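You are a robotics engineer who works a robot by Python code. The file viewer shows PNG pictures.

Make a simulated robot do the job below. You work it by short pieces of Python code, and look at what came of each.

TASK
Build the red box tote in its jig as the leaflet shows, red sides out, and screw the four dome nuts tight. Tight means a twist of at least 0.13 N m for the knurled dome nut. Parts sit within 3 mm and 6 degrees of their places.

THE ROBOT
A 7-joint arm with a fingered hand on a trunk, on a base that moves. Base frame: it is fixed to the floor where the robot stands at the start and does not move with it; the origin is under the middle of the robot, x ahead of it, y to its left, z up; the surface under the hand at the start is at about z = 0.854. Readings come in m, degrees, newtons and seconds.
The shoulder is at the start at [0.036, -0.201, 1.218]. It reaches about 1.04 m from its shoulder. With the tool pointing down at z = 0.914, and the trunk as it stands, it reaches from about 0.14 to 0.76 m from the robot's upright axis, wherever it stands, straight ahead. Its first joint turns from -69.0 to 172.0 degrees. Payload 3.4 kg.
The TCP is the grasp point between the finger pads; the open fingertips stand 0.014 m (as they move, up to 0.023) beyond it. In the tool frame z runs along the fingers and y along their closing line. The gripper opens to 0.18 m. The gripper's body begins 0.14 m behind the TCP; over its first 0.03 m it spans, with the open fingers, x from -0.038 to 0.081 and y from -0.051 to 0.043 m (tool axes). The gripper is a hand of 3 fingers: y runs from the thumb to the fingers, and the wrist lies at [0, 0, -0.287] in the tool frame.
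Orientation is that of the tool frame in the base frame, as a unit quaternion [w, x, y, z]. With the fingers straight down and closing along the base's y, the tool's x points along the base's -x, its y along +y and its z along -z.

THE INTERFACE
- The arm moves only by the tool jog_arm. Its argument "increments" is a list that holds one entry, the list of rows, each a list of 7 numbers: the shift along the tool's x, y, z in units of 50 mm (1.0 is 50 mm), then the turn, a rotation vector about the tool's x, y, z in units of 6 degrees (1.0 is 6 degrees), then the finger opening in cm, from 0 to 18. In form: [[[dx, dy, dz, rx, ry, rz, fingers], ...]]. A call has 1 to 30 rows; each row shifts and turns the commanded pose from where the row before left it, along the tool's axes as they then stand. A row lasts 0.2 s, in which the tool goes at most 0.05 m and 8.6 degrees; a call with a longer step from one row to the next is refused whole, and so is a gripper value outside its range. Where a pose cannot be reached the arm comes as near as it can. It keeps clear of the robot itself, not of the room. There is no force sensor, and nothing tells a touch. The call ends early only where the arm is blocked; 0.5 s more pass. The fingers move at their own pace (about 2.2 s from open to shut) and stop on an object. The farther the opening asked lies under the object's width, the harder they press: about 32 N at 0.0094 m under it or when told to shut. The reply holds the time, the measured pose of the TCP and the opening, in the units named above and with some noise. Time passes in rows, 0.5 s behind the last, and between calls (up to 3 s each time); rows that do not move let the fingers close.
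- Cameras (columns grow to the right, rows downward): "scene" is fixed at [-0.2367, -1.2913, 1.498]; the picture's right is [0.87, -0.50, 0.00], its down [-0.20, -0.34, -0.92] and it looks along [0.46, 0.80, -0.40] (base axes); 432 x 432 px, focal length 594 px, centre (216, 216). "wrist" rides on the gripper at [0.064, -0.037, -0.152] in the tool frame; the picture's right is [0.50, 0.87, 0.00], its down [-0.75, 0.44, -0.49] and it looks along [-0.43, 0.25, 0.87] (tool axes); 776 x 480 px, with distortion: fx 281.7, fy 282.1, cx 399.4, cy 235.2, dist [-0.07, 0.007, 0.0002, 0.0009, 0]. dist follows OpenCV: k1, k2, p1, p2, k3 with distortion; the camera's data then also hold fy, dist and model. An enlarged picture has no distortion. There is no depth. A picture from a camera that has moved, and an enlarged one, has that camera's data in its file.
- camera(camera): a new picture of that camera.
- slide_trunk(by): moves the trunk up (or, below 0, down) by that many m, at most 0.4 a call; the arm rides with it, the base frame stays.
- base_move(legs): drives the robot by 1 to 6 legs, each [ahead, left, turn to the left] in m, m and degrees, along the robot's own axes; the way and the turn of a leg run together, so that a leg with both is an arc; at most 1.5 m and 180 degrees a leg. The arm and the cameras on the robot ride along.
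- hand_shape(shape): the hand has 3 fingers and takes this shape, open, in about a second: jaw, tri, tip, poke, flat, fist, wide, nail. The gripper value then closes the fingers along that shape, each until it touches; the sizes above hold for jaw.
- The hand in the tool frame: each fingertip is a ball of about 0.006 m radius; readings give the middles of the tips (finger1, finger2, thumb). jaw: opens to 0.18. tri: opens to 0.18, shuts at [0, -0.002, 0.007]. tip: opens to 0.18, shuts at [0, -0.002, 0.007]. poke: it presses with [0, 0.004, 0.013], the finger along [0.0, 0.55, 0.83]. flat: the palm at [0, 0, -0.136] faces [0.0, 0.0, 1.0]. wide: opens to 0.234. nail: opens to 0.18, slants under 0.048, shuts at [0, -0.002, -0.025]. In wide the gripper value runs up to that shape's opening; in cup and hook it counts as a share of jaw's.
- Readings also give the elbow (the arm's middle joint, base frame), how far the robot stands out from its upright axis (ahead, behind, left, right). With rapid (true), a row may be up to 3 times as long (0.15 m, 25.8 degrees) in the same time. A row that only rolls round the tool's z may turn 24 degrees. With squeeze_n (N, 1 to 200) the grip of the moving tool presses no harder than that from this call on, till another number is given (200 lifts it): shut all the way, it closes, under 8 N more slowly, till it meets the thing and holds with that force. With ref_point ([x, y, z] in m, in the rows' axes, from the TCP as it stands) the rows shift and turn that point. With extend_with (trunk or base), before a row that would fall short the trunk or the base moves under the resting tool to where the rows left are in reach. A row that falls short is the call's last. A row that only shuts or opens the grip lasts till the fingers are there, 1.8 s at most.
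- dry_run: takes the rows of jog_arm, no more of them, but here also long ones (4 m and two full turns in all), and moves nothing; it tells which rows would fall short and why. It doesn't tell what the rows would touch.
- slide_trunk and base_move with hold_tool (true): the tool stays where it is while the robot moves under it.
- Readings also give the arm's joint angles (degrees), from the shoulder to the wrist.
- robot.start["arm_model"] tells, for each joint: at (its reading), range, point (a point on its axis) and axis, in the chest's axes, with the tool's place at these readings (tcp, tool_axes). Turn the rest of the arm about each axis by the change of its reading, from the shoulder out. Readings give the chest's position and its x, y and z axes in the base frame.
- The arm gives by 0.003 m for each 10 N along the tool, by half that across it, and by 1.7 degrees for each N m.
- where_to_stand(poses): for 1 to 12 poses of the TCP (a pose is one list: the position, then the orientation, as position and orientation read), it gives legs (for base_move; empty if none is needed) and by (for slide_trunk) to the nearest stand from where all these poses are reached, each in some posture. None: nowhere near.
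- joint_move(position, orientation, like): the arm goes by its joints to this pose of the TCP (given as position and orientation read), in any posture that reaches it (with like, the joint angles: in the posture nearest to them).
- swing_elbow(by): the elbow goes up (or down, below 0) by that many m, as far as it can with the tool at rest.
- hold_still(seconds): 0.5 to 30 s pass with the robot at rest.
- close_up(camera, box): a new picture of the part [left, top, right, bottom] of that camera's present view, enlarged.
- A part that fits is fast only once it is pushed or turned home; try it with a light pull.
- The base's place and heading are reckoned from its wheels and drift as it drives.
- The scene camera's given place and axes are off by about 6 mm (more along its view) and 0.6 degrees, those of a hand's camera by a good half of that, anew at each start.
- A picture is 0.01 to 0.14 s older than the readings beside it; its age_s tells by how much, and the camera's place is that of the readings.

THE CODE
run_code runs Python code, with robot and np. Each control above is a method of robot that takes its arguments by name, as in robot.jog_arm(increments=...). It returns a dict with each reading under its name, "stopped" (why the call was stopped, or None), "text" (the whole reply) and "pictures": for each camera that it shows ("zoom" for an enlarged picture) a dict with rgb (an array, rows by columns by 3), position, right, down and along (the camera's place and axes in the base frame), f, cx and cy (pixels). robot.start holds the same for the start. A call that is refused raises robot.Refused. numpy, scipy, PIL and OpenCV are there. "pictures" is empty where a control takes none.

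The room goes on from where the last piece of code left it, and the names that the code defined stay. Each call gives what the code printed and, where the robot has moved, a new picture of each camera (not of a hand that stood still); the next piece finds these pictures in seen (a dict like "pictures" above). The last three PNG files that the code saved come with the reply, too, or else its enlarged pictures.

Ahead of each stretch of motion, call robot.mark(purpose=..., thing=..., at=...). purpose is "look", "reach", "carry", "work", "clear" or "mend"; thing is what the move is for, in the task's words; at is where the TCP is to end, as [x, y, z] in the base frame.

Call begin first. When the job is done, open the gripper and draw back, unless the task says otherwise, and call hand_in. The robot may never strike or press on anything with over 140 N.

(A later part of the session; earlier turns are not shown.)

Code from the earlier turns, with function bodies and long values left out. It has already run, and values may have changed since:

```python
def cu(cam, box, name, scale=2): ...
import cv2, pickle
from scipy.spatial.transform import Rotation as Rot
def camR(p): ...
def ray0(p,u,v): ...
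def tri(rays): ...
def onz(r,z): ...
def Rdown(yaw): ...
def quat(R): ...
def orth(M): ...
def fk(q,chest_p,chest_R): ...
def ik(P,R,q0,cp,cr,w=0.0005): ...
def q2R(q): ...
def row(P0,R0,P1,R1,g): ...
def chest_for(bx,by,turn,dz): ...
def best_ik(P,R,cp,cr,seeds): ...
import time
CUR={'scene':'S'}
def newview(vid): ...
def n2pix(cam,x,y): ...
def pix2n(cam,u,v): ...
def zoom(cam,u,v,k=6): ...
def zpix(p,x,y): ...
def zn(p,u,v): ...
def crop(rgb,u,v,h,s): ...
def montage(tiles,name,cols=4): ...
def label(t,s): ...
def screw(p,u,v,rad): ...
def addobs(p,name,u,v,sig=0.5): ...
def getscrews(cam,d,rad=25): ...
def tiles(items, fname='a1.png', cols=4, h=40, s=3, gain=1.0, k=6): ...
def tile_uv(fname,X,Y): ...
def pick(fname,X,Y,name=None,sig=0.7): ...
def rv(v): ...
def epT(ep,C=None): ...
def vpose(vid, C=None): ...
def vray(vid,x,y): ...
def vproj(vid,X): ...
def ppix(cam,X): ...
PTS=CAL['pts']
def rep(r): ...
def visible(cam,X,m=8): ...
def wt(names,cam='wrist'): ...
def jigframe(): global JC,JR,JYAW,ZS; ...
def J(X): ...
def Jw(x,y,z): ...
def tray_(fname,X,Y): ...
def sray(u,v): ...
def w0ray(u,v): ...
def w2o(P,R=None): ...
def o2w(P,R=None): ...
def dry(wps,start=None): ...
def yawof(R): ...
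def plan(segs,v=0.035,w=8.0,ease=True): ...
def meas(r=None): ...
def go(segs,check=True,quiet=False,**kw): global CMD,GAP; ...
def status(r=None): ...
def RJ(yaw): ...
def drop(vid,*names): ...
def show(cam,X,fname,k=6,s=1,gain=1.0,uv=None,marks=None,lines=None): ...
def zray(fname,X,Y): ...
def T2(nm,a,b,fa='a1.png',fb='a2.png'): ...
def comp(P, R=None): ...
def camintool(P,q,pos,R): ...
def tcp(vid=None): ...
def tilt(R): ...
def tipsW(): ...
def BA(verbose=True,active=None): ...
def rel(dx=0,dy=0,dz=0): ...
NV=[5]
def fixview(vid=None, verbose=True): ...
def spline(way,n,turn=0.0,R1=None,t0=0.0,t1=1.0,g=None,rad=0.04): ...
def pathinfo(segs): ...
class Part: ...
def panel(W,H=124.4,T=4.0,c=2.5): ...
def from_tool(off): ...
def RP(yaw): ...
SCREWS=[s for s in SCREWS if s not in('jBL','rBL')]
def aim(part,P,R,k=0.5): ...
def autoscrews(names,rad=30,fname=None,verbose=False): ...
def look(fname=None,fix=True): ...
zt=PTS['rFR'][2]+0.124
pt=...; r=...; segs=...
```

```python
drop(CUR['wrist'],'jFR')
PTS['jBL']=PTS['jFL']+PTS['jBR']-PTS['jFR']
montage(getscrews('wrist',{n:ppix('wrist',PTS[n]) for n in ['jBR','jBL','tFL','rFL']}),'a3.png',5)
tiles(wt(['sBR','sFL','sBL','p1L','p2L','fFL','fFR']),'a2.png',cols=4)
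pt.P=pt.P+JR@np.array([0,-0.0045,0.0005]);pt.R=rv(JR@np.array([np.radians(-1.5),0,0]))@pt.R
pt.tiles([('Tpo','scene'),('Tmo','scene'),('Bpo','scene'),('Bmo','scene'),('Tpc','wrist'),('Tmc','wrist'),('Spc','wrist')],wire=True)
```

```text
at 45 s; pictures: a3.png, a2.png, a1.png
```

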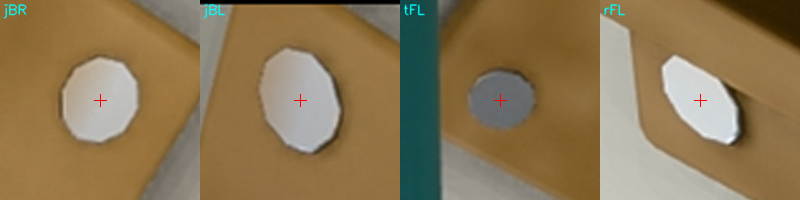

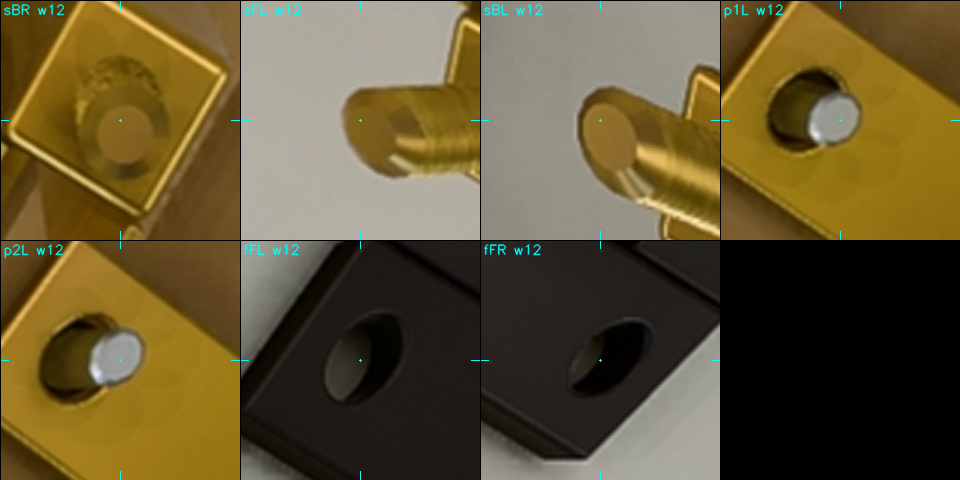

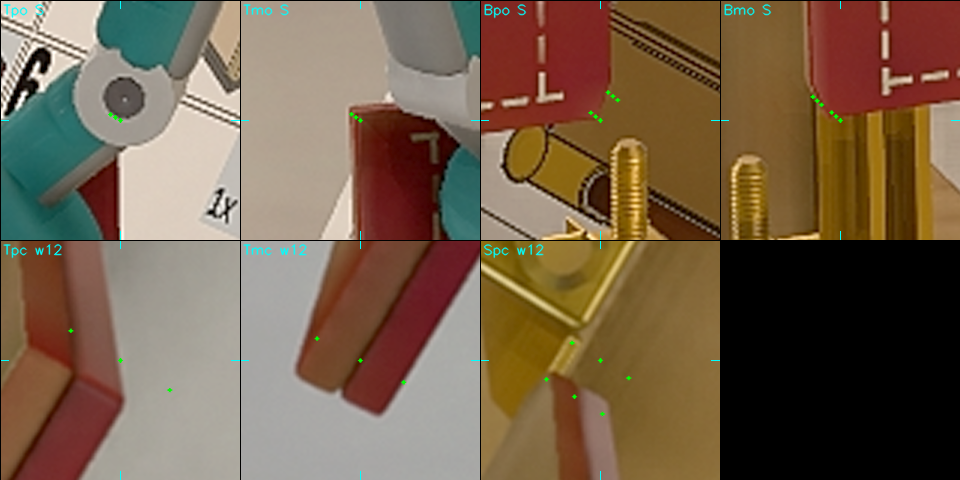

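```python
for xy in [(123,133),(371,131),(610,135),(837,118),(118,356),(363,359),(610,356)]: pick('a2.png',*xy)
drop(CUR['wrist'],'rFL');SCREWS.append('jBL')
for xy,k in [((361,111),'Tmo'),((600,118),'Bpo'),((827,117),'Bmo'),((75,373),'Tpc'),((341,391),'Tmc'),((582,390),'Spc'),((553,373),'Spi')]: pt.pick('a1.png',*xy,k,1.0)
t0=time.time();BA(2);print(time.time()-t0);fixview();pt.fit();pt.attach();print(pt.Pi*1000,np.degrees(Rot.from_matrix(pt.Ri@np.diag([1.,-1,-1])).as_rotvec()))
```

```text
rms 0.46 big []
he [-1.14  0.   -1.35  0.14 -0.01  0.41] sd [0.22 0.56 0.87 0.03 0.05 0.09] | JC [ 0.3686 -0.0135  0.    ] -7.19 1.0089
ep 1 [-1.3589  1.7167  0.0392]
w0 [ 0.02  0.02 -1.44 -0.06  0.06  0.  ]
w1 [ 0.72  0.1  -0.76 -0.05  0.03  0.01]
w2 [-0.19 -0.17 -0.17  0.03 -0.   -0.03]
w3 [ 0.16  0.13 -0.77  0.02  0.05 -0.08]
w4 [ 0.43  0.71  0.65  0.03 -0.03  0.04]
w5 [-1.78  0.17  0.11  0.01  0.07 -0.01]
w6 [-0.11 -0.03  0.02 -0.    0.    0.  ]
w7 [-0.58  0.14  0.74 -0.01 -0.02  0.01]
w8 [-0.26  0.24  0.23  0.07  0.01  0.02]
w9 [ 0.46  0.58  0.15  0.01 -0.02  0.02]
w10 [-0.46 -1.09 -0.   -0.04  0.01 -0.01]
w11 [ 1.12 -0.43 -0.14 -0.01 -0.04  0.02]
w12 [ 0.47 -0.34  1.47  0.02  0.05  0.01]
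2.135920286178589
w12 corr [ 0.48 -0.35  1.48  0.02  0.05  0.01] {'tBL': [1.0, 0.5], 'tBR': [-1.4, -0.8], 'rFR': [0.6, 0.2], 'jBR': [2.3, -0.1], 'jBL': [0.9, 0.5], 'tFL': [2.3, -0.6], 'sBR': [-1.1, -0.0], 'sFL': [-1.9, 0.0], 'sBL': [-2.1, -0.3], 'p1L': [0.1, -0.0], 'p2L': [0.4, 0.6], 'fFL': [0.3, -0.1], 'fFR': [-1.0, 0.2]} 
  tcp [   2.2 -100.4 1133.5] yaw 180.12 tilt [-0.08  2.84] | cmd [   0.6 -102.1 1134. ] 180.03 [0.02 2.65]
fit [('S', 'Tmo', [-1.0, -0.1]), ('S', 'Bpo', [-3.1, -0.3]), ('S', 'Bmo', [1.8, -0.8]), ('w12', 'Tpc', [-0.0, 0.2]), ('w12', 'Tmc', [0.3, -0.6]), ('w12', 'Spc', [0.0, 0.1]), ('w12', 'Spi', [0.2, 0.0])] 
 moved [-1.   0.   0.8] [-0.51  0.53  0.67] sd [0.09 0.07 0.18 0.07 0.06 0.12]
 part at [   2.3  -96.7 1139.7] yaw 0.86 tiltY 0.53 tiltX -1.80 {'Tpc': [37.3, -96.2, 1139.4], 'Tmc': [-32.6, -97.2, 1140.1], 'Bpc': [33.7, -100.2, 1015.1], 'Bmc': [-31.3, -101.1, 1015.7]}
[ 0.15   -3.992  -6.0259] [-4.6367 -0.4856 -0.7127]
at 45 s; pictures: none, as the robot has not moved
```

```python
ZP=(ZS-0.014)*1000
def autoscrews(names,rad=30,fname=None,verbose=False):
    T=[]
    for n in names:
        if not visible('wrist',PTS[n],6): continue
        u,v=ppix('wrist',PTS[n]);p=zoom('wrist',u,v);uz,vz=zpix(p,*vproj(p['vid'],PTS[n]))
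        s=screw(p,uz,vz,rad)
        if not s: continue
        th=np.linspace(0,2*np.pi,24,endpoint=False);C=PTS[n]+0.004*np.c_[np.cos(th),np.sin(th),0*th]
        A=cv2.contourArea(np.array(zpix(p,*vproj(p['vid'],C))).T.astype(np.float32));ratio=s[2]/A
        c=p['rgb'][int(s[1])-1:int(s[1])+2,int(s[0])-1:int(s[0])+2].reshape(-1,3).mean(0)
        ok=0.82<ratio<1.05 and c[0]>0.8*c[1]
        if verbose or not ok: print(n,'area ratio',round(ratio,2),'' if ok else 'dropped',end='; ')
        if ok: addobs(p,n,s[0],s[1])
        t=crop(p['rgb'],s[0],s[1],40,2.5);cv2.drawMarker(t,(100,100),(255,0,0),0,12,1);T.append(label(t,n+('' if ok else ' X')))
    if fname and T: montage(T,fname,5)
r=go([dict(**aim(pt,Jw(0,-96,ZP+124.4+2),RP(0)),n=5)])
look();pt.follow();pt.info()
pt.tiles([('Tmo','scene'),('Bpo','scene'),('Bmo','scene'),('Tpc','wrist'),('Tmc','wrist'),('Spc','wrist')],wire=True,cols=3)
```

```text
t 46.1 jig [  -0.3 -100.2 1114.6] yaw 179.41 err mm [ 0.7  0.1 -0.6] err deg [0.07 0.13 0.19] gap 0.0099 q [104.8, 81.9, -101.2, 111.0, -83.7, 89.3, -53.3] 
   tips [[3.7, 2.6, 4.7], [-2.3, 2.9, 4.6], [-0.4, -8.9, 4.8]] base [-0.0503, 0.2482, -0.2] chest [-0.0456, 0.2392, 1.3687]
w13 corr [ 0.2   0.53  0.85  0.06 -0.02 -0.03] {'tFL': [0.5, 0.3], 'tBL': [-0.2, -0.3], 'tBR': [-0.0, -0.2], 'jBR': [0.1, 0.3], 'rFR': [0.8, 0.1], 'rFL': [0.0, -1.1], 'jBL': [-1.2, 0.7]} 
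  tcp [   1.   -98.9 1115. ] yaw 179.51 tilt [0.5  4.69] | cmd [  -0.9 -100.3 1115.2] 179.22 [0.57 4.54]
 part at [   1.1  -95.4 1121.4] yaw 0.24 tiltY -0.00 tiltX 0.06 {'Tpc': [36.1, -95.3, 1121.4], 'Tmc': [-33.9, -95.6, 1121.4], 'Bpc': [33.6, -95.2, 997.0], 'Bmc': [-31.4, -95.4, 997.0]}
at 46 s; pictures: scene, wrist, a1.png
```

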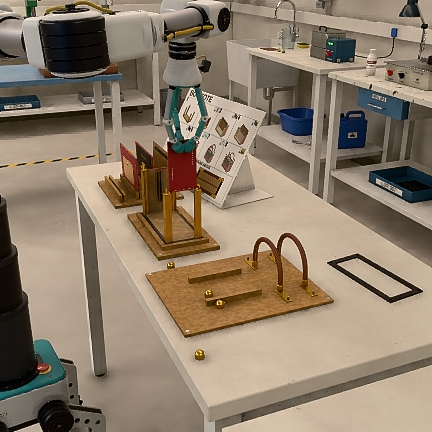

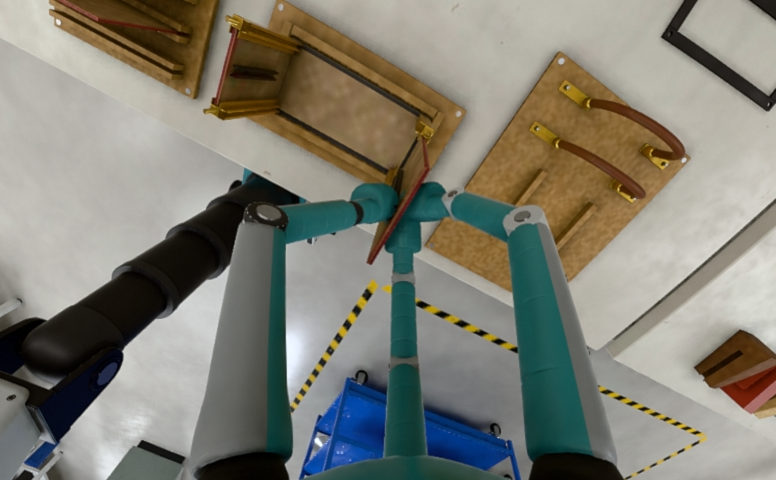

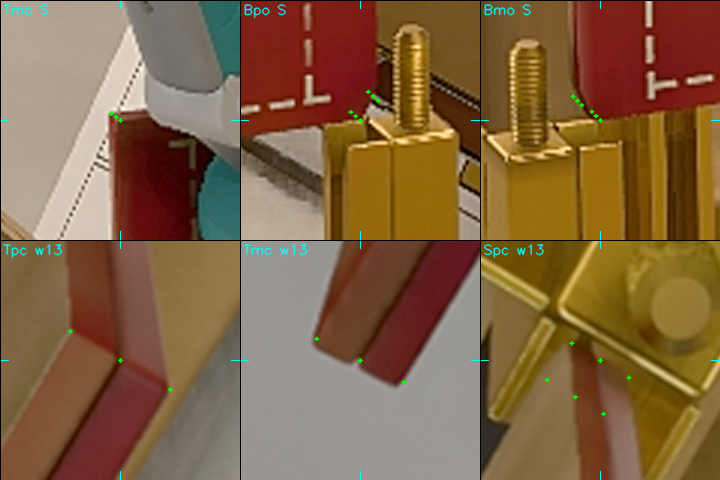

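```python
a=aim(pt,Jw(0,-96,ZP+124.4-10),RP(0),0.8);b=aim(pt,Jw(0,-96,993.9),RP(0),0.8)
r=go([dict(**a,n=3,ease=False),dict(**b,v=0.011)])
look();pt.follow();pt.info()
pt.tiles([('Tmo','scene'),('Tpo','scene'),('Tpc','wrist'),('Tmc','wrist')],wire=True,cols=4)
show('scene',Jw(0,-96,935),'a2.png',k=5,s=2,gain=1.3)
```

```text
t 49.9 jig [  -1.  -100.7  989. ] yaw 178.96 err mm [ 0.7 -0.1  1.3] err deg [ 0.21  0.26 -0.08] gap 0.0098 q [91.6, 80.6, -106.2, 109.4, -91.4, 73.0, -53.4] 
   tips [[3.7, 2.6, 4.7], [-2.3, 2.9, 4.6], [-0.4, -8.9, 4.8]] base [-0.0503, 0.2482, -0.2] chest [-0.0456, 0.239, 1.3687]
w14 corr [ 0.26  0.02  0.04  0.   -0.05 -0.07] {'tFL': [-0.4, -0.2], 'tBL': [0.1, -0.0], 'jBR': [0.2, 0.1]} 
  tcp [  0.  -99.3 988. ] yaw 179.05 tilt [0.44 4.73] | cmd [  -1.7 -100.6  987.7] 179.04 [0.57 4.51]
 part at [  0.2 -95.8 994.3] yaw -0.22 tiltY 0.09 tiltX 0.10 {'Tpc': [35.2, -95.9, 994.3], 'Tmc': [-34.8, -95.6, 994.4], 'Bpc': [32.5, -95.7, 869.9], 'Bmc': [-32.5, -95.4, 870.0]}
at 50 s; pictures: scene, wrist, a1.png, a2.png
```

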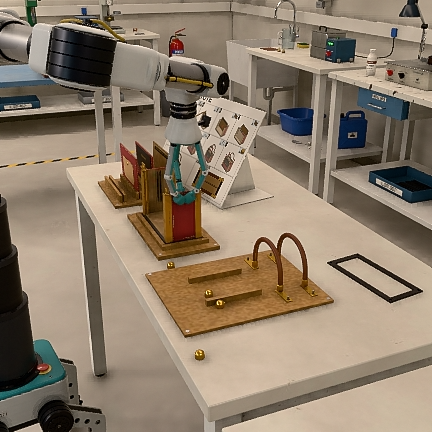

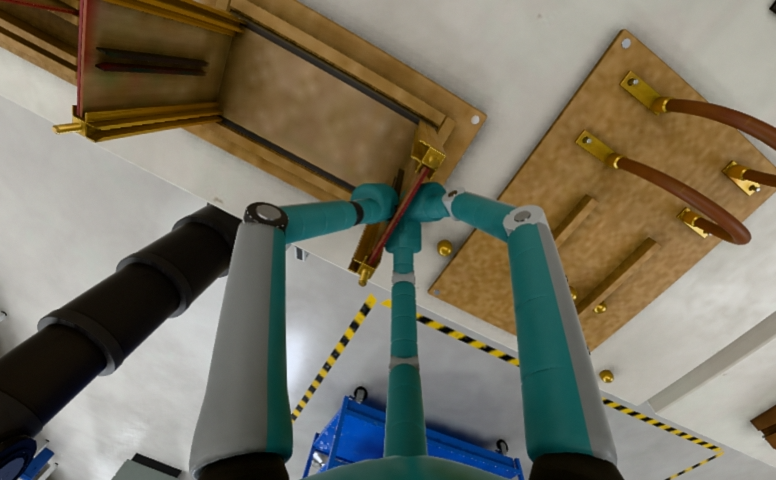

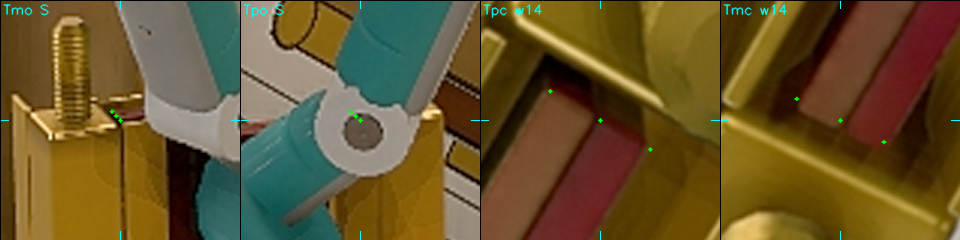

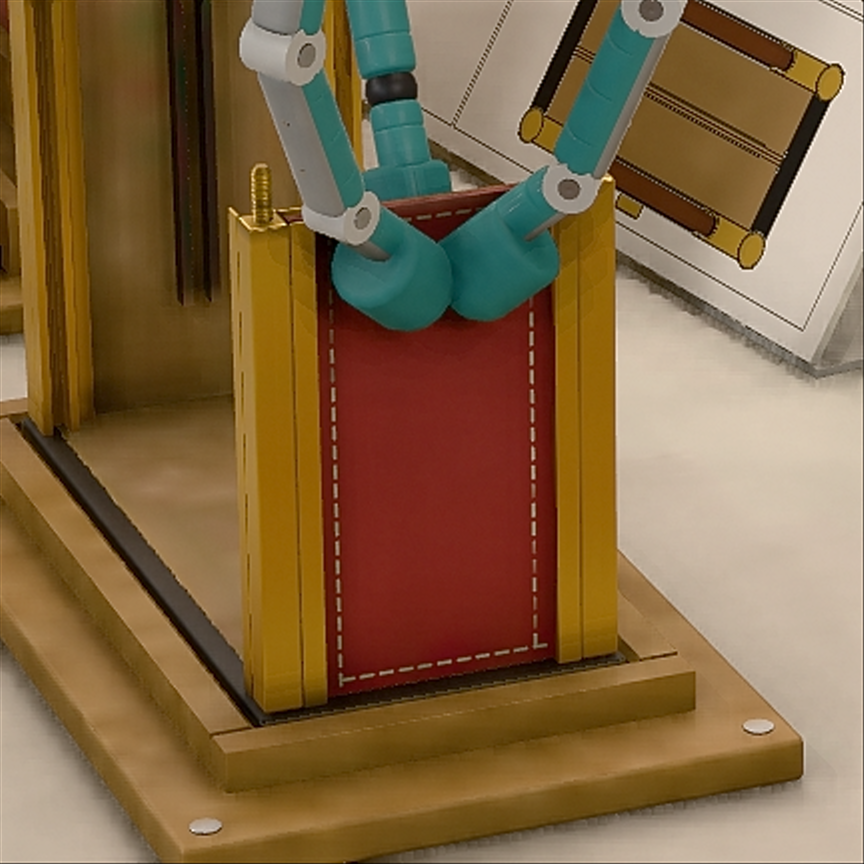

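```python
def pray(vid,u,v): return vray(vid,*pix2n('wrist',u,v))
A,e1=tri([pray('w4',226,24),vray('S',(436/2-466.6)/3418.3,(28/2-351.4)/3418.3)])
B,e2=tri([pray('w4',180,240),vray('S',(675/2-697)/3418.3,(70/2-466.6)/3418.3)])
print(J(A),J(B),e1,e2)
for a in [(225,25),(180,240)]: print(J(onz(pray('w4',*a),0.974)))
show('scene',Jw(85,330,945),'a1.png',k=6,s=2,gain=1.3,marks=[A,B])
```

```text
[ 90.2534 237.1163 972.6286] [ 88.2889 420.0909 973.9804] [2.0563059058837915e-05, 2.0563059058932488e-05] [0.0003934200625067163, 0.00039342006250678345]
[ 89.9904 237.8019 974.    ]
[ 87.85   420.0341 974.    ]
at 50 s; pictures: a1.png
```

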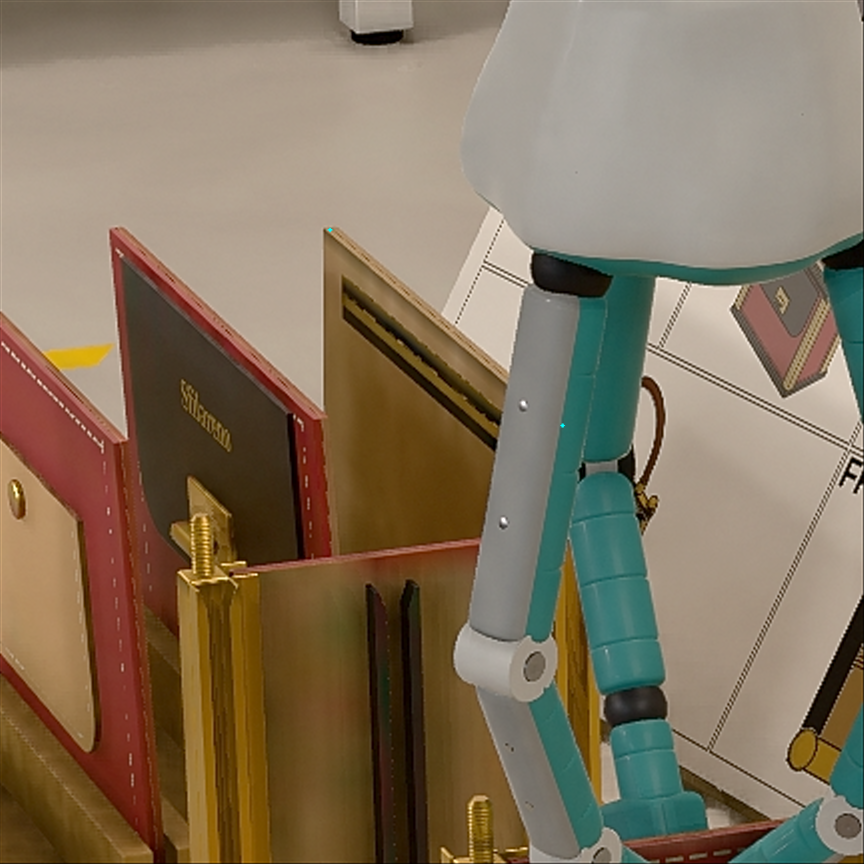

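```python
print('leaflet foot',[J(onz(pray('w3',*a),0.847)).round() for a in [(268,168),(311,263)]],'top',J(tri([pray('w2',535,436),vray('S',*pix2n('scene',190.5,88))])[0]).round())
robot.mark(purpose='clear',thing='second side panel',at=w2o(rel(0,0,50)).tolist())
r=go([dict(g=2.6,n=1)],quiet=True)
robot.mark(purpose='reach',thing='divider',at=w2o(Jw(87,329,968)).tolist())
segs=spline([rel(0,0,62),Jw(86,329,1048),Jw(86,329,990)],24,turn=-89,R1=RJ(90),t0=0.15,t1=0.85,rad=0.035,g=lambda i:2.6 if i<5 else 3.0);pathinfo(segs)
r=go(segs)
look()
show('scene',Jw(85,329,960),'a1.png',k=6,s=2,gain=1.3,marks=tipsW())
dv=Part(panel(185,117,3.5),[],Jw(89,329,973.3),RP(-90)@rv([np.radians(-2.3),0,0]));dv.key=pt.key;dv.info()
dv.tiles([('Tpc','scene'),('Tmc','scene'),('Bpc','scene'),('Tpc','wrist'),('Tmc','wrist'),('Spc','wrist')],'a2.png',wire=True,cols=3,h=50,sc=3)
```

```text
leaflet foot [array([182., 102., 847.]), array([146., 316., 847.])] top [ 260.  539. 1109.]
rows 24 max step 25.43880072844351 max turn 5.307898679615933
[([-2, -101, 993], 179), ([-2, -101, 1005], 179), ([-1, -100, 1025], 179), ([1, -86, 1045], 177), ([6, -62, 1050], 172), ([11, -37, 1049], 166), ([16, -12, 1049], 161), ([21, 13, 1049], 156), ([27, 38, 1049], 150), ([32, 62, 1049], 145), ([37, 87, 1049], 140), ([42, 112, 1049], 135), ([47, 137, 1049], 129), ([52, 162, 1049], 124), ([57, 187, 1049], 119), ([62, 212, 1048], 113), ([67, 237, 1048], 108), ([72, 262, 1048], 103), ([77, 287, 1048], 97), ([82, 311, 1045], 92), ([86, 327, 1027], 90), ([86, 329, 1007], 90), ([86, 329, 995], 90), ([86, 329, 990], 90)]
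t 56.8 jig [ 85.4 328.6 989. ] yaw 90.33 err mm [-0.6 -0.4 -1. ] err deg [-0.16 -0.01  0.33] gap 0.0302 q [91.8, 13.1, -107.0, 74.9, -84.3, 74.4, 67.7] 
   tips [[17.9, 11.4, 7.0], [-19.1, 11.3, 7.2], [0.3, -21.1, 7.3]] base [-0.0504, 0.2482, -0.2] chest [-0.0441, 0.2442, 1.372]
w15 corr [ 0.39  0.14  0.05 -0.01 -0.04 -0.13] {'jFL': [0.0, -1.3], 'rFR': [-1.1, 1.8], 'rBR': [0.8, -0.2]} 
  tcp [ 86.9 330.4 989.9] yaw 90.23 tilt [ 0.07 -0.05] | cmd [ 86. 329. 990.] 90.0 [-0.  0.]
 part at [ 89.  329.  973.3] yaw -90.00 tiltY 2.30 tiltX -0.00 {'Tpc': [89.0, 236.5, 973.3], 'Tmc': [89.0, 421.5, 973.3], 'Bpc': [84.3, 239.0, 856.4], 'Bmc': [84.3, 419.0, 856.4]}
at 57 s; pictures: scene, wrist, a1.png, a2.png
```

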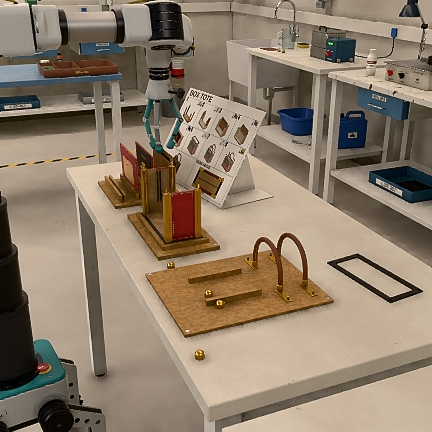

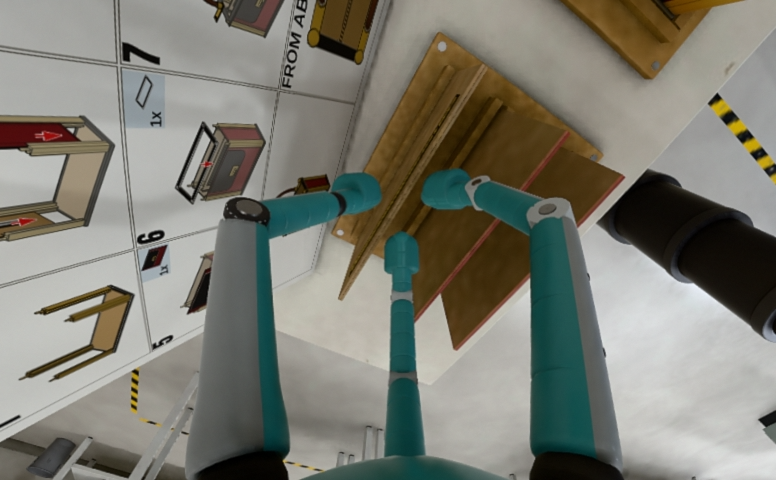

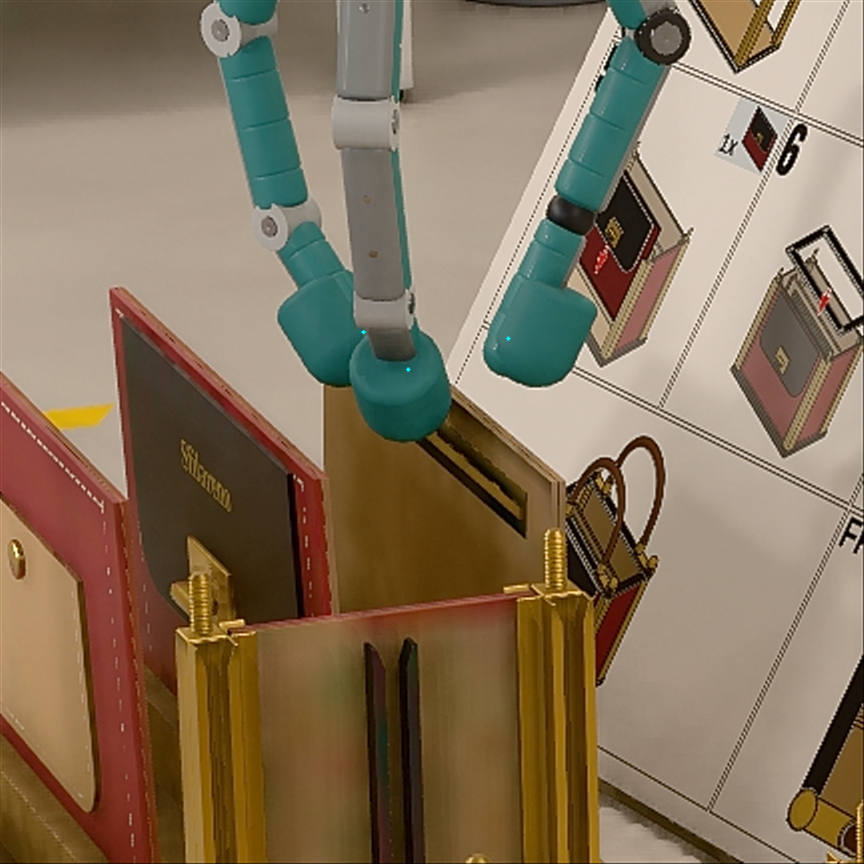

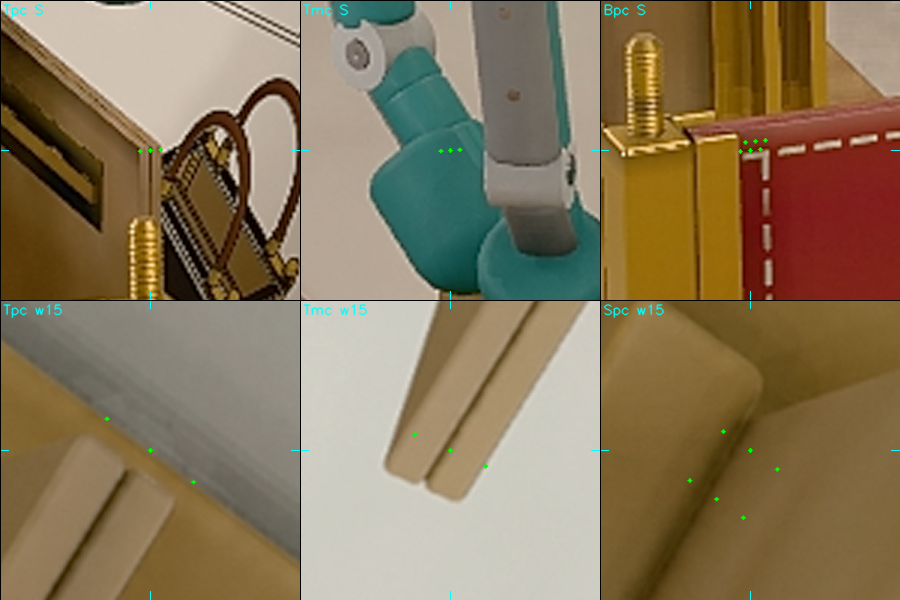

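```python
A,e=tri([tray_('a2.png',150,147),tray_('a2.png',128,466)]);print(J(A),e)
B=onz(tray_('a2.png',425,486),A[2]);print(J(B),np.linalg.norm(A-B))
B2,e=tri([tray_('a2.png',425,486),vray('S',(675/2-697)/3418.3,(70/2-466.6)/3418.3)]);print(J(B2),e)
montage(getscrews('wrist',{'rBL':ppix('wrist',PTS['rFL']+PTS['rBR']-PTS['rFR'])}),'a3.png')
```

```text
[ 89.3328 237.2641 973.5398] [6.0353502403905895e-05, 6.035350240379098e-05]
[ 89.1566 423.8004 973.5398] 0.18653642060703743
[ 89.4339 423.7377 973.246 ] [0.00038837915913100433, 0.0003883791591310475]
at 57 s; pictures: a3.png
```

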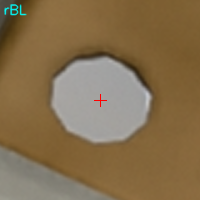

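```python
PTS['rBL']=PTS['rFL']+PTS['rBR']-PTS['rFR'];SCREWS.append('rBL')
r=go([dict(P=rel(0.8,0,-22),n=5),dict(g=0,n=1)],squeeze_n=24)
look()
dv=Part(panel(186.5,117.2,3.5),[],Jw(89.3,330.5,973.4),RP(-90)@rv([np.radians(-2.3),0,0]));dv.key=pt.key;dv.attach()
dv.tiles([('Tpc','scene'),('Tpc','wrist'),('Tmc','wrist')],'a2.png',wire=True,cols=3,h=50,sc=3)
if r and not r['stopped'] and 0.001<r['finger_gap']<0.013:
    robot.mark(purpose='carry',thing='divider',at=w2o(Jw(-2,0,982)).tolist())
    a=aim(dv,Jw(0,0,1005+117.2),RP(-90),0)
    segs=spline([rel(0,0,172),a['P']+[0,0,0.022],a['P']],24,R1=a['R'],t0=0.3,t1=0.9,rad=0.04);pathinfo(segs)
    r=go(segs)
    look();dv.follow();dv.info()
    dv.tiles([('Tpc','scene'),('Tmc','scene'),('Bpc','scene'),('Bmc','scene'),('Tpc','wrist'),('Tmc','wrist'),('Spc','wrist'),('Smc','wrist')],wire=True)
```

```text
t 59.7 jig [ 86.2 330.9 967.2] yaw 90.33 err mm [-0.6  1.9 -0.8] err deg [-0.   -0.    0.33] gap 0.0043 q [89.9, 12.6, -107.7, 73.6, -85.4, 72.9, 67.2] 
   tips [[3.1, 4.4, 6.1], [-4.9, 3.9, 6.2], [0.2, -7.5, 6.0]] base [-0.0504, 0.2482, -0.2] chest [-0.0443, 0.2442, 1.372]
w16 corr [ 0.25 -0.45  1.11 -0.03 -0.02 -0.01] {'jFL': [0.1, -1.3], 'rFR': [-1.3, 2.4], 'rBR': [0.3, -0.7], 'rBL': [0.7, 0.3]} 
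  tcp [ 88.  330.6 967.4] yaw 90.27 tilt [ 0.08 -0.08] | cmd [ 86.8 329.  968. ] 90.0 [-0.  0.]
rows 24 max step 24.37393318785049 max turn 0.16651331880044712
[([87, 329, 973], 90), ([87, 329, 985], 90), ([87, 329, 1004], 90), ([87, 329, 1028], 90), ([87, 329, 1052], 90), ([87, 329, 1077], 90), ([87, 329, 1101], 90), ([85, 323, 1124], 90), ([80, 305, 1138], 90), ([74, 281, 1140], 90), ([68, 258, 1140], 90), ([61, 234, 1139], 90), ([55, 211, 1139], 90), ([49, 187, 1139], 90), ([43, 164, 1139], 90), ([36, 140, 1139], 90), ([30, 116, 1139], 90), ([24, 93, 1139], 90), ([17, 69, 1139], 90), ([11, 46, 1138], 90), ([5, 22, 1137], 90), ([0, 5, 1131], 90), ([-1, 0, 1121], 90), ([-1, 0, 1116], 90)]
t 65.4 jig [  -1.7    0.2 1117.4] yaw 90.33 err mm [-0.7  0.1  1.3] err deg [0.07 0.11 0.07] gap 0.0047 q [107.4, 66.9, -104.8, 116.6, -85.7, 86.9, 55.7] 
   tips [[2.3, 5.0, 6.3], [-4.9, 3.9, 6.2], [0.2, -5.7, 6.0]] base [-0.0504, 0.2482, -0.2] chest [-0.0452, 0.2399, 1.3719]
w17 corr [-0.45  0.51  1.04 -0.05 -0.01 -0.04] {'tFL': [0.2, 0.3], 'jBR': [0.1, -0.5], 'rFR': [-0.1, -0.8], 'rFL': [-0.1, -0.3], 'jBL': [-0.1, 1.5]} 
  tcp [   0.     0.7 1115.2] yaw 90.31 tilt [ 2.34 -0.02] | cmd [  -1.1    0.1 1116.1] 90.26 [ 2.38 -0.08]
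 part at [   1.1    0.6 1121.3] yaw -89.95 tiltY 0.04 tiltX 0.06 {'Tpc': [1.2, -92.7, 1121.2], 'Tmc': [1.0, 93.8, 1121.4], 'Bpc': [1.1, -90.1, 1004.0], 'Bmc': [1.0, 91.4, 1004.2]}
at 65 s; pictures: scene, wrist, a2.png, a1.png
```

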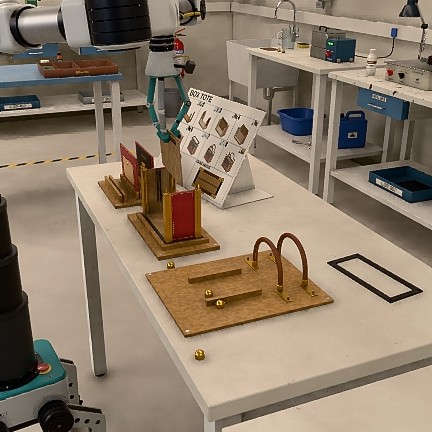

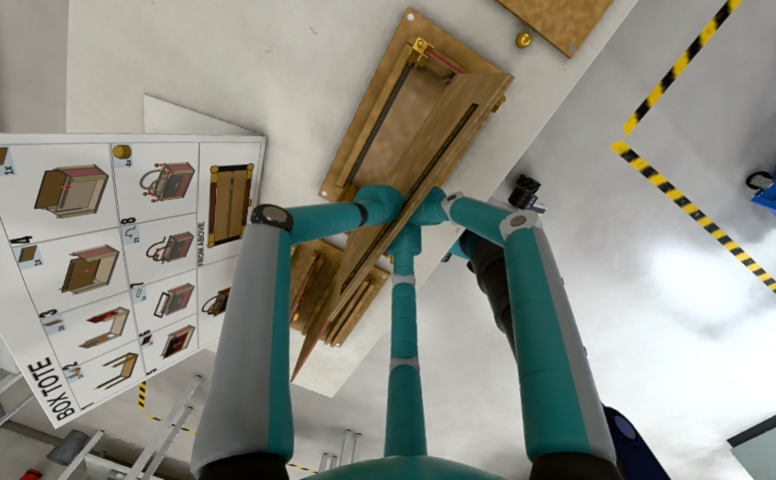

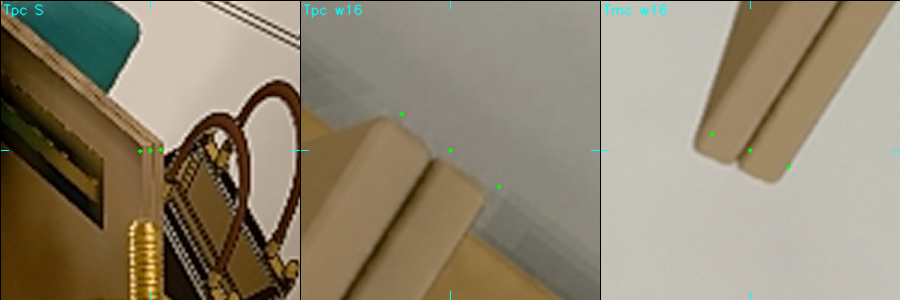

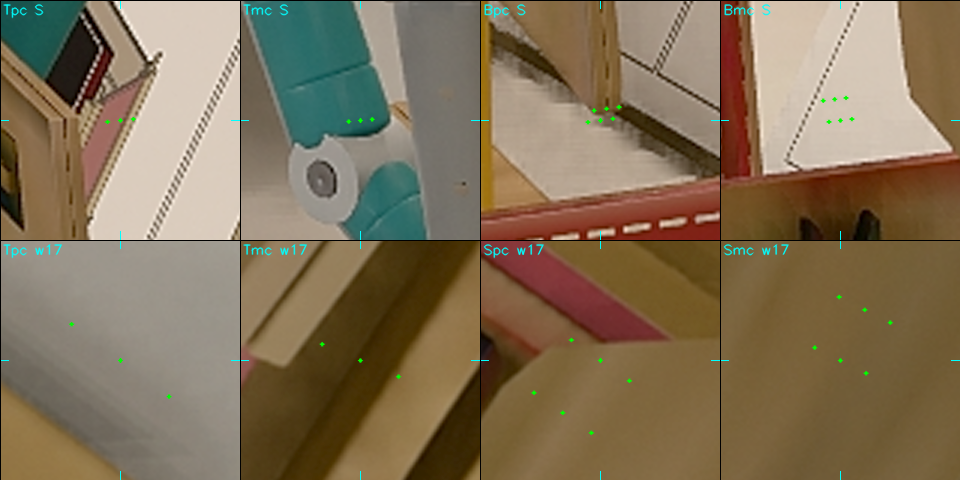

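```python
dv.R=rv([0,0,np.radians(-4.5)])@rv(JR@np.array([0,np.radians(-3),0]))@dv.R;dv.P=dv.P+JR@np.array([-0.001,0,0]);dv.info()
dv.tiles([('Tpc','scene'),('Tmc','scene'),('Bpc','scene'),('Bmc','scene'),('Tpc','wrist'),('Tmc','wrist'),('Spc','wrist'),('Smc','wrist')],wire=True,h=70,sc=2)
show('scene',dv.w((0,0,-60)),'a2.png',k=4,s=2,gain=1.3)
```

```text
part at [   0.1    0.6 1121.3] yaw -94.45 tiltY -2.96 tiltX -0.17 {'Tpc': [-7.1, -92.4, 1121.2], 'Tmc': [7.3, 93.5, 1121.4], 'Bpc': [-0.9, -90.3, 1004.2], 'Bmc': [13.2, 90.7, 1004.3]}
at 65 s; pictures: a1.png, a2.png
```

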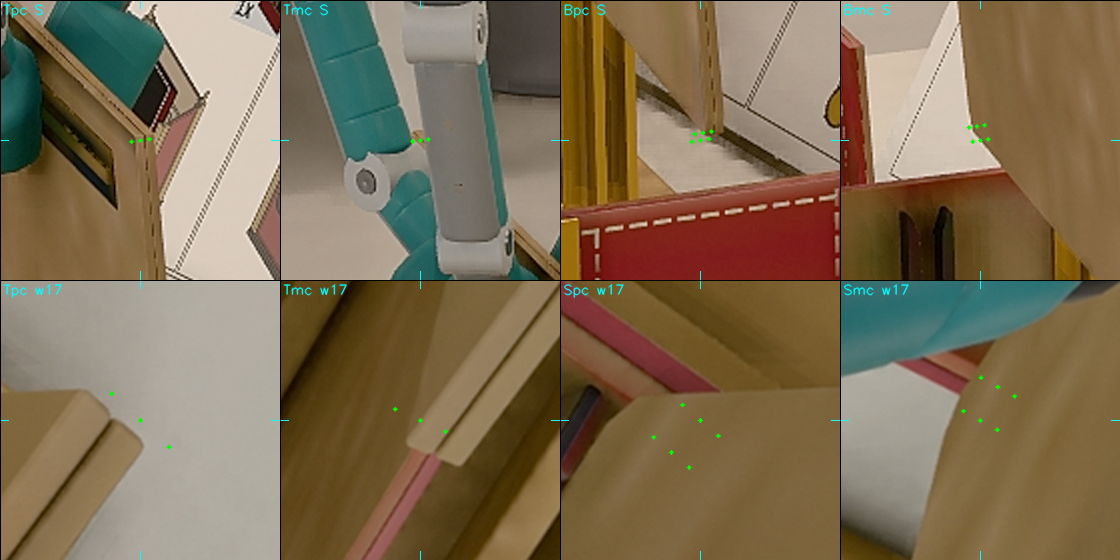

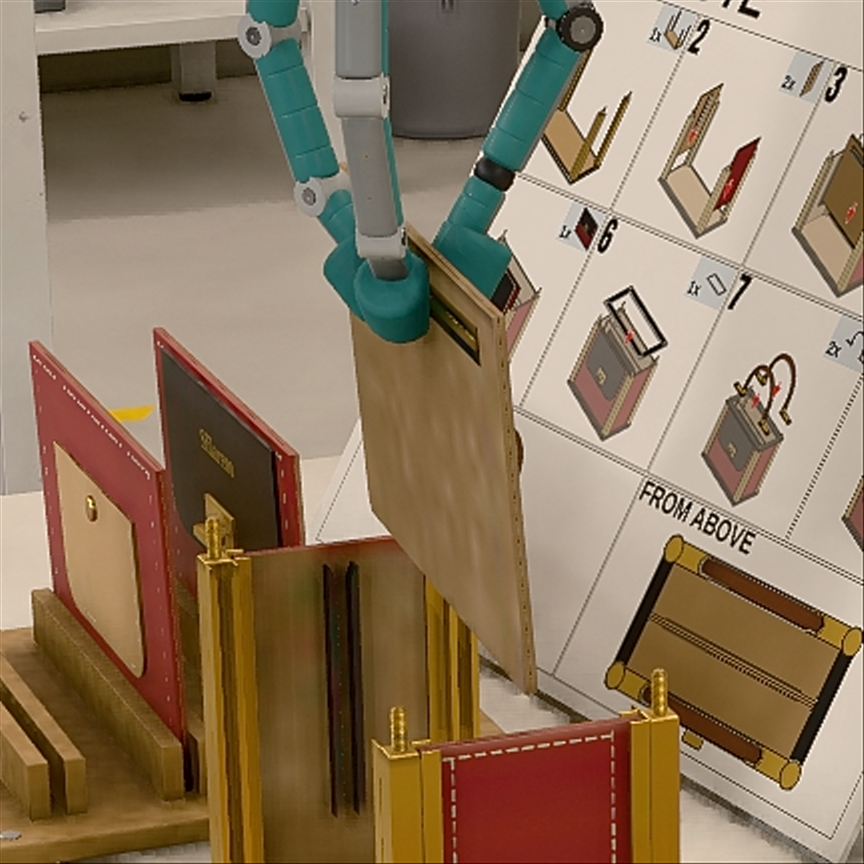

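```python
dv.obs=[]
for xy,k,sg in [((142,135),'Tpc',1),((418,130),'Tmc',2),((711,135),'Bpc',1.5),((973,132),'Bmo',1.5),((110,418),'Tpc',1),((436,455),'Tmc',1),((636,397),'Spi',1.5)]: dv.pick('a1.png',*xy,k,sg)
dv.fit();dv.attach();print(dv.Pi*1000,np.degrees(Rot.from_matrix(dv.Ri@np.diag([1.,-1,-1])).as_rotvec()))
for a in [(904,211),(944,207)]: 
    o,d=tray_('a1.png',*a);t=(91.5-J(o)[1])/((d@JR)[1]*1000);print('left rail top',J(o+t*d).round(1))
show('wrist',Jw(0,-91,988),'a2.png',k=6,s=1.3,gain=1.5,marks=[Jw(4.7,-88.3,987.3),Jw(-4.7,-88.3,987.3),Jw(4.7,-94.2,987.3),Jw(0,-96,994.3)])
```

```text
fit [('S', 'Tpc', [1.4, 1.1]), ('S', 'Tmc', [-1.8, 0.9]), ('S', 'Bpc', [0.7, -0.4]), ('S', 'Bmo', [-0.5, 0.3]), ('w17', 'Tpc', [0.2, 0.2]), ('w17', 'Tmc', [-0.4, 0.2]), ('w17', 'Spi', [0.3, -0.1])] 
 moved [-0.3  0.7  0.8] [ 0.26 -1.02  0.91] sd [0.08 0.09 0.15 0.09 0.11 0.05]
 part at [  -0.2    1.3 1122.1] yaw -93.55 tiltY -3.97 tiltX 0.14 {'Tpc': [-5.9, -91.8, 1121.5], 'Tmc': [5.6, 94.4, 1122.7], 'Bpc': [2.4, -89.0, 1004.6], 'Bmc': [13.6, 92.2, 1005.8]}
[-0.5886 -0.0743 -6.9059] [ 1.6259 -0.2093  3.8664]
left rail top [ -4.6  91.5 989.9]
left rail top [  4.6  91.5 989.6]
at 65 s; pictures: a2.png
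```

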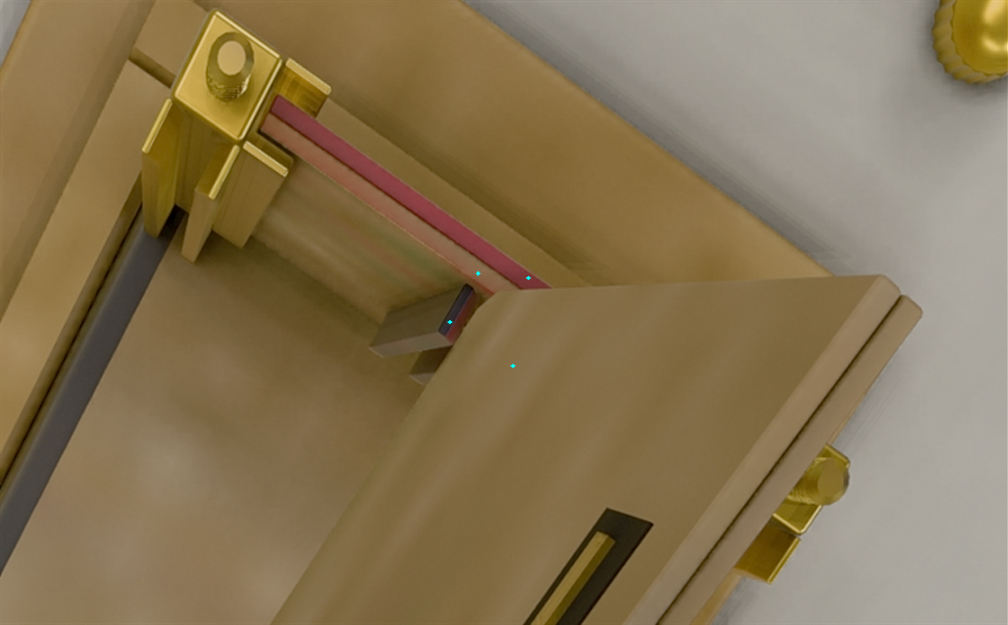

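```python
r=go([dict(**aim(dv,Jw(0,0.3,997+117.2),RP(-90)),n=5)])
look();dv.follow();dv.info()
dv.tiles([('Tpc','scene'),('Tmc','scene'),('Bpc','scene'),('Bmc','scene'),('Tpc','wrist'),('Tmc','wrist'),('Spc','wrist'),('Smc','wrist')],wire=True,h=47,sc=3)
```

```text
t 66.8 jig [  -0.5   -0.6 1108. ] yaw 94.15 err mm [0.3 0.1 0.3] err deg [-0.08 -0.25  0.31] gap 0.0047 q [105.8, 65.2, -105.2, 113.2, -83.7, 87.9, 49.9] 
   tips [[2.3, 5.0, 6.3], [-4.9, 3.9, 6.2], [0.2, -5.7, 6.0]] base [-0.0503, 0.2482, -0.2] chest [-0.045, 0.24, 1.3719]
rFR area ratio 0.4 dropped; w18 corr [ 1.33  0.32  2.23 -0.01 -0.09  0.  ] {'tFL': [0.0, 0.2], 'jBR': [-0.2, -0.7], 'rFL': [-0.3, -0.4], 'jBL': [0.3, 1.1]} 
  tcp [   0.9   -0.2 1106.9] yaw 94.16 tilt [-1.36 -0.38] | cmd [  -0.8   -0.6 1107.7] 93.84 [-1.6  -0.29]
 part at [   1.1    0.4 1113.8] yaw -89.71 tiltY -0.26 tiltX -0.11 {'Tpc': [1.6, -92.8, 1113.9], 'Tmc': [0.6, 93.7, 1113.6], 'Bpc': [2.1, -90.5, 996.7], 'Bmc': [1.1, 91.0, 996.4]}
at 67 s; pictures: scene, wrist, a1.png
```

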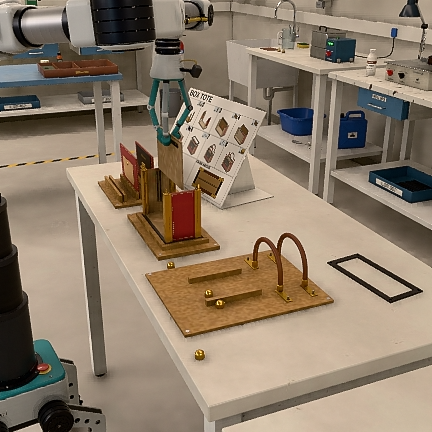

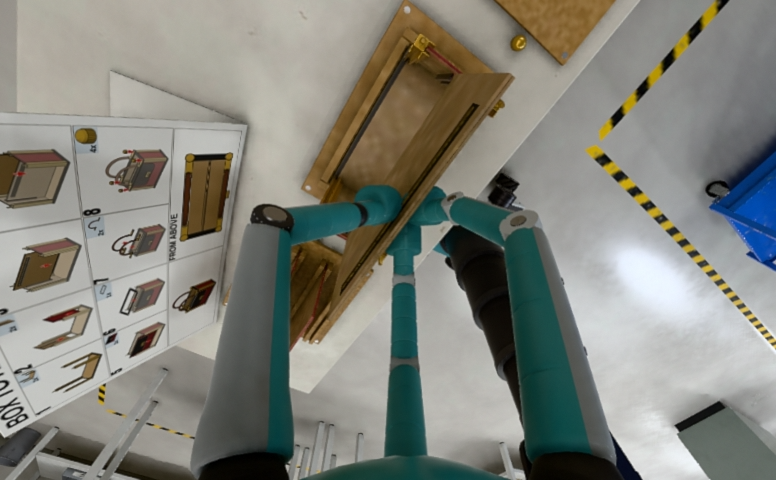

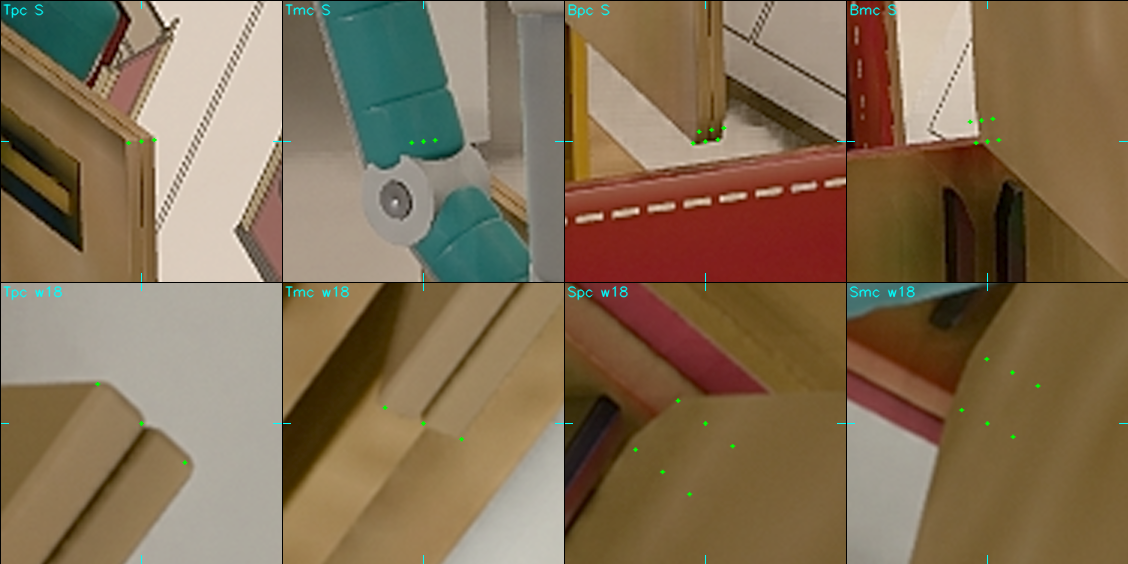

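```python
a=aim(dv,Jw(-0.2,0.3,993+117.2),RP(-90),0.8);b=aim(dv,Jw(-0.2,0.3,973+117.2),RP(-90),0.8)
r=go([dict(**a,n=2,ease=False),dict(**b,n=5)])
look();dv.follow();dv.info()
dv.tiles([('Tpc','scene'),('Tmc','scene'),('Bpc','scene'),('Bmc','scene'),('Tpc','wrist'),('Tmc','wrist'),('Spc','wrist'),('Smc','wrist')],wire=True,h=47,sc=3)
```

```text
t 68.6 jig [  -0.8    0.  1084.1] yaw 94.07 err mm [1.  0.7 0.1] err deg [0.18 0.15 0.45] gap 0.0047 q [103.2, 65.1, -105.9, 112.9, -85.2, 85.6, 49.9] 
   tips [[2.3, 5.0, 6.3], [-4.9, 3.9, 6.2], [0.2, -5.7, 6.0]] base [-0.0504, 0.2482, -0.2] chest [-0.045, 0.2399, 1.3719]
w19 corr [ 0.68  0.16 -0.5  -0.03 -0.06  0.07] {'tFL': [-0.3, -0.6], 'rFR': [0.0, 0.2], 'rFL': [-0.4, -0.5], 'jBL': [0.6, 1.0], 'rBL': [-0.2, -0.2]} 
  tcp [   0.1    0.7 1082.8] yaw 93.99 tilt [-1.94 -0.1 ] | cmd [  -1.8   -0.6 1084. ] 93.62 [-1.81 -0.19]
 part at [   0.4    1.3 1089.7] yaw -89.88 tiltY 0.32 tiltX 0.17 {'Tpc': [0.6, -92.0, 1089.4], 'Tmc': [0.2, 94.5, 1090.0], 'Bpc': [-0.1, -89.1, 972.2], 'Bmc': [-0.5, 92.4, 972.8]}
at 69 s; pictures: scene, wrist, a1.png
```

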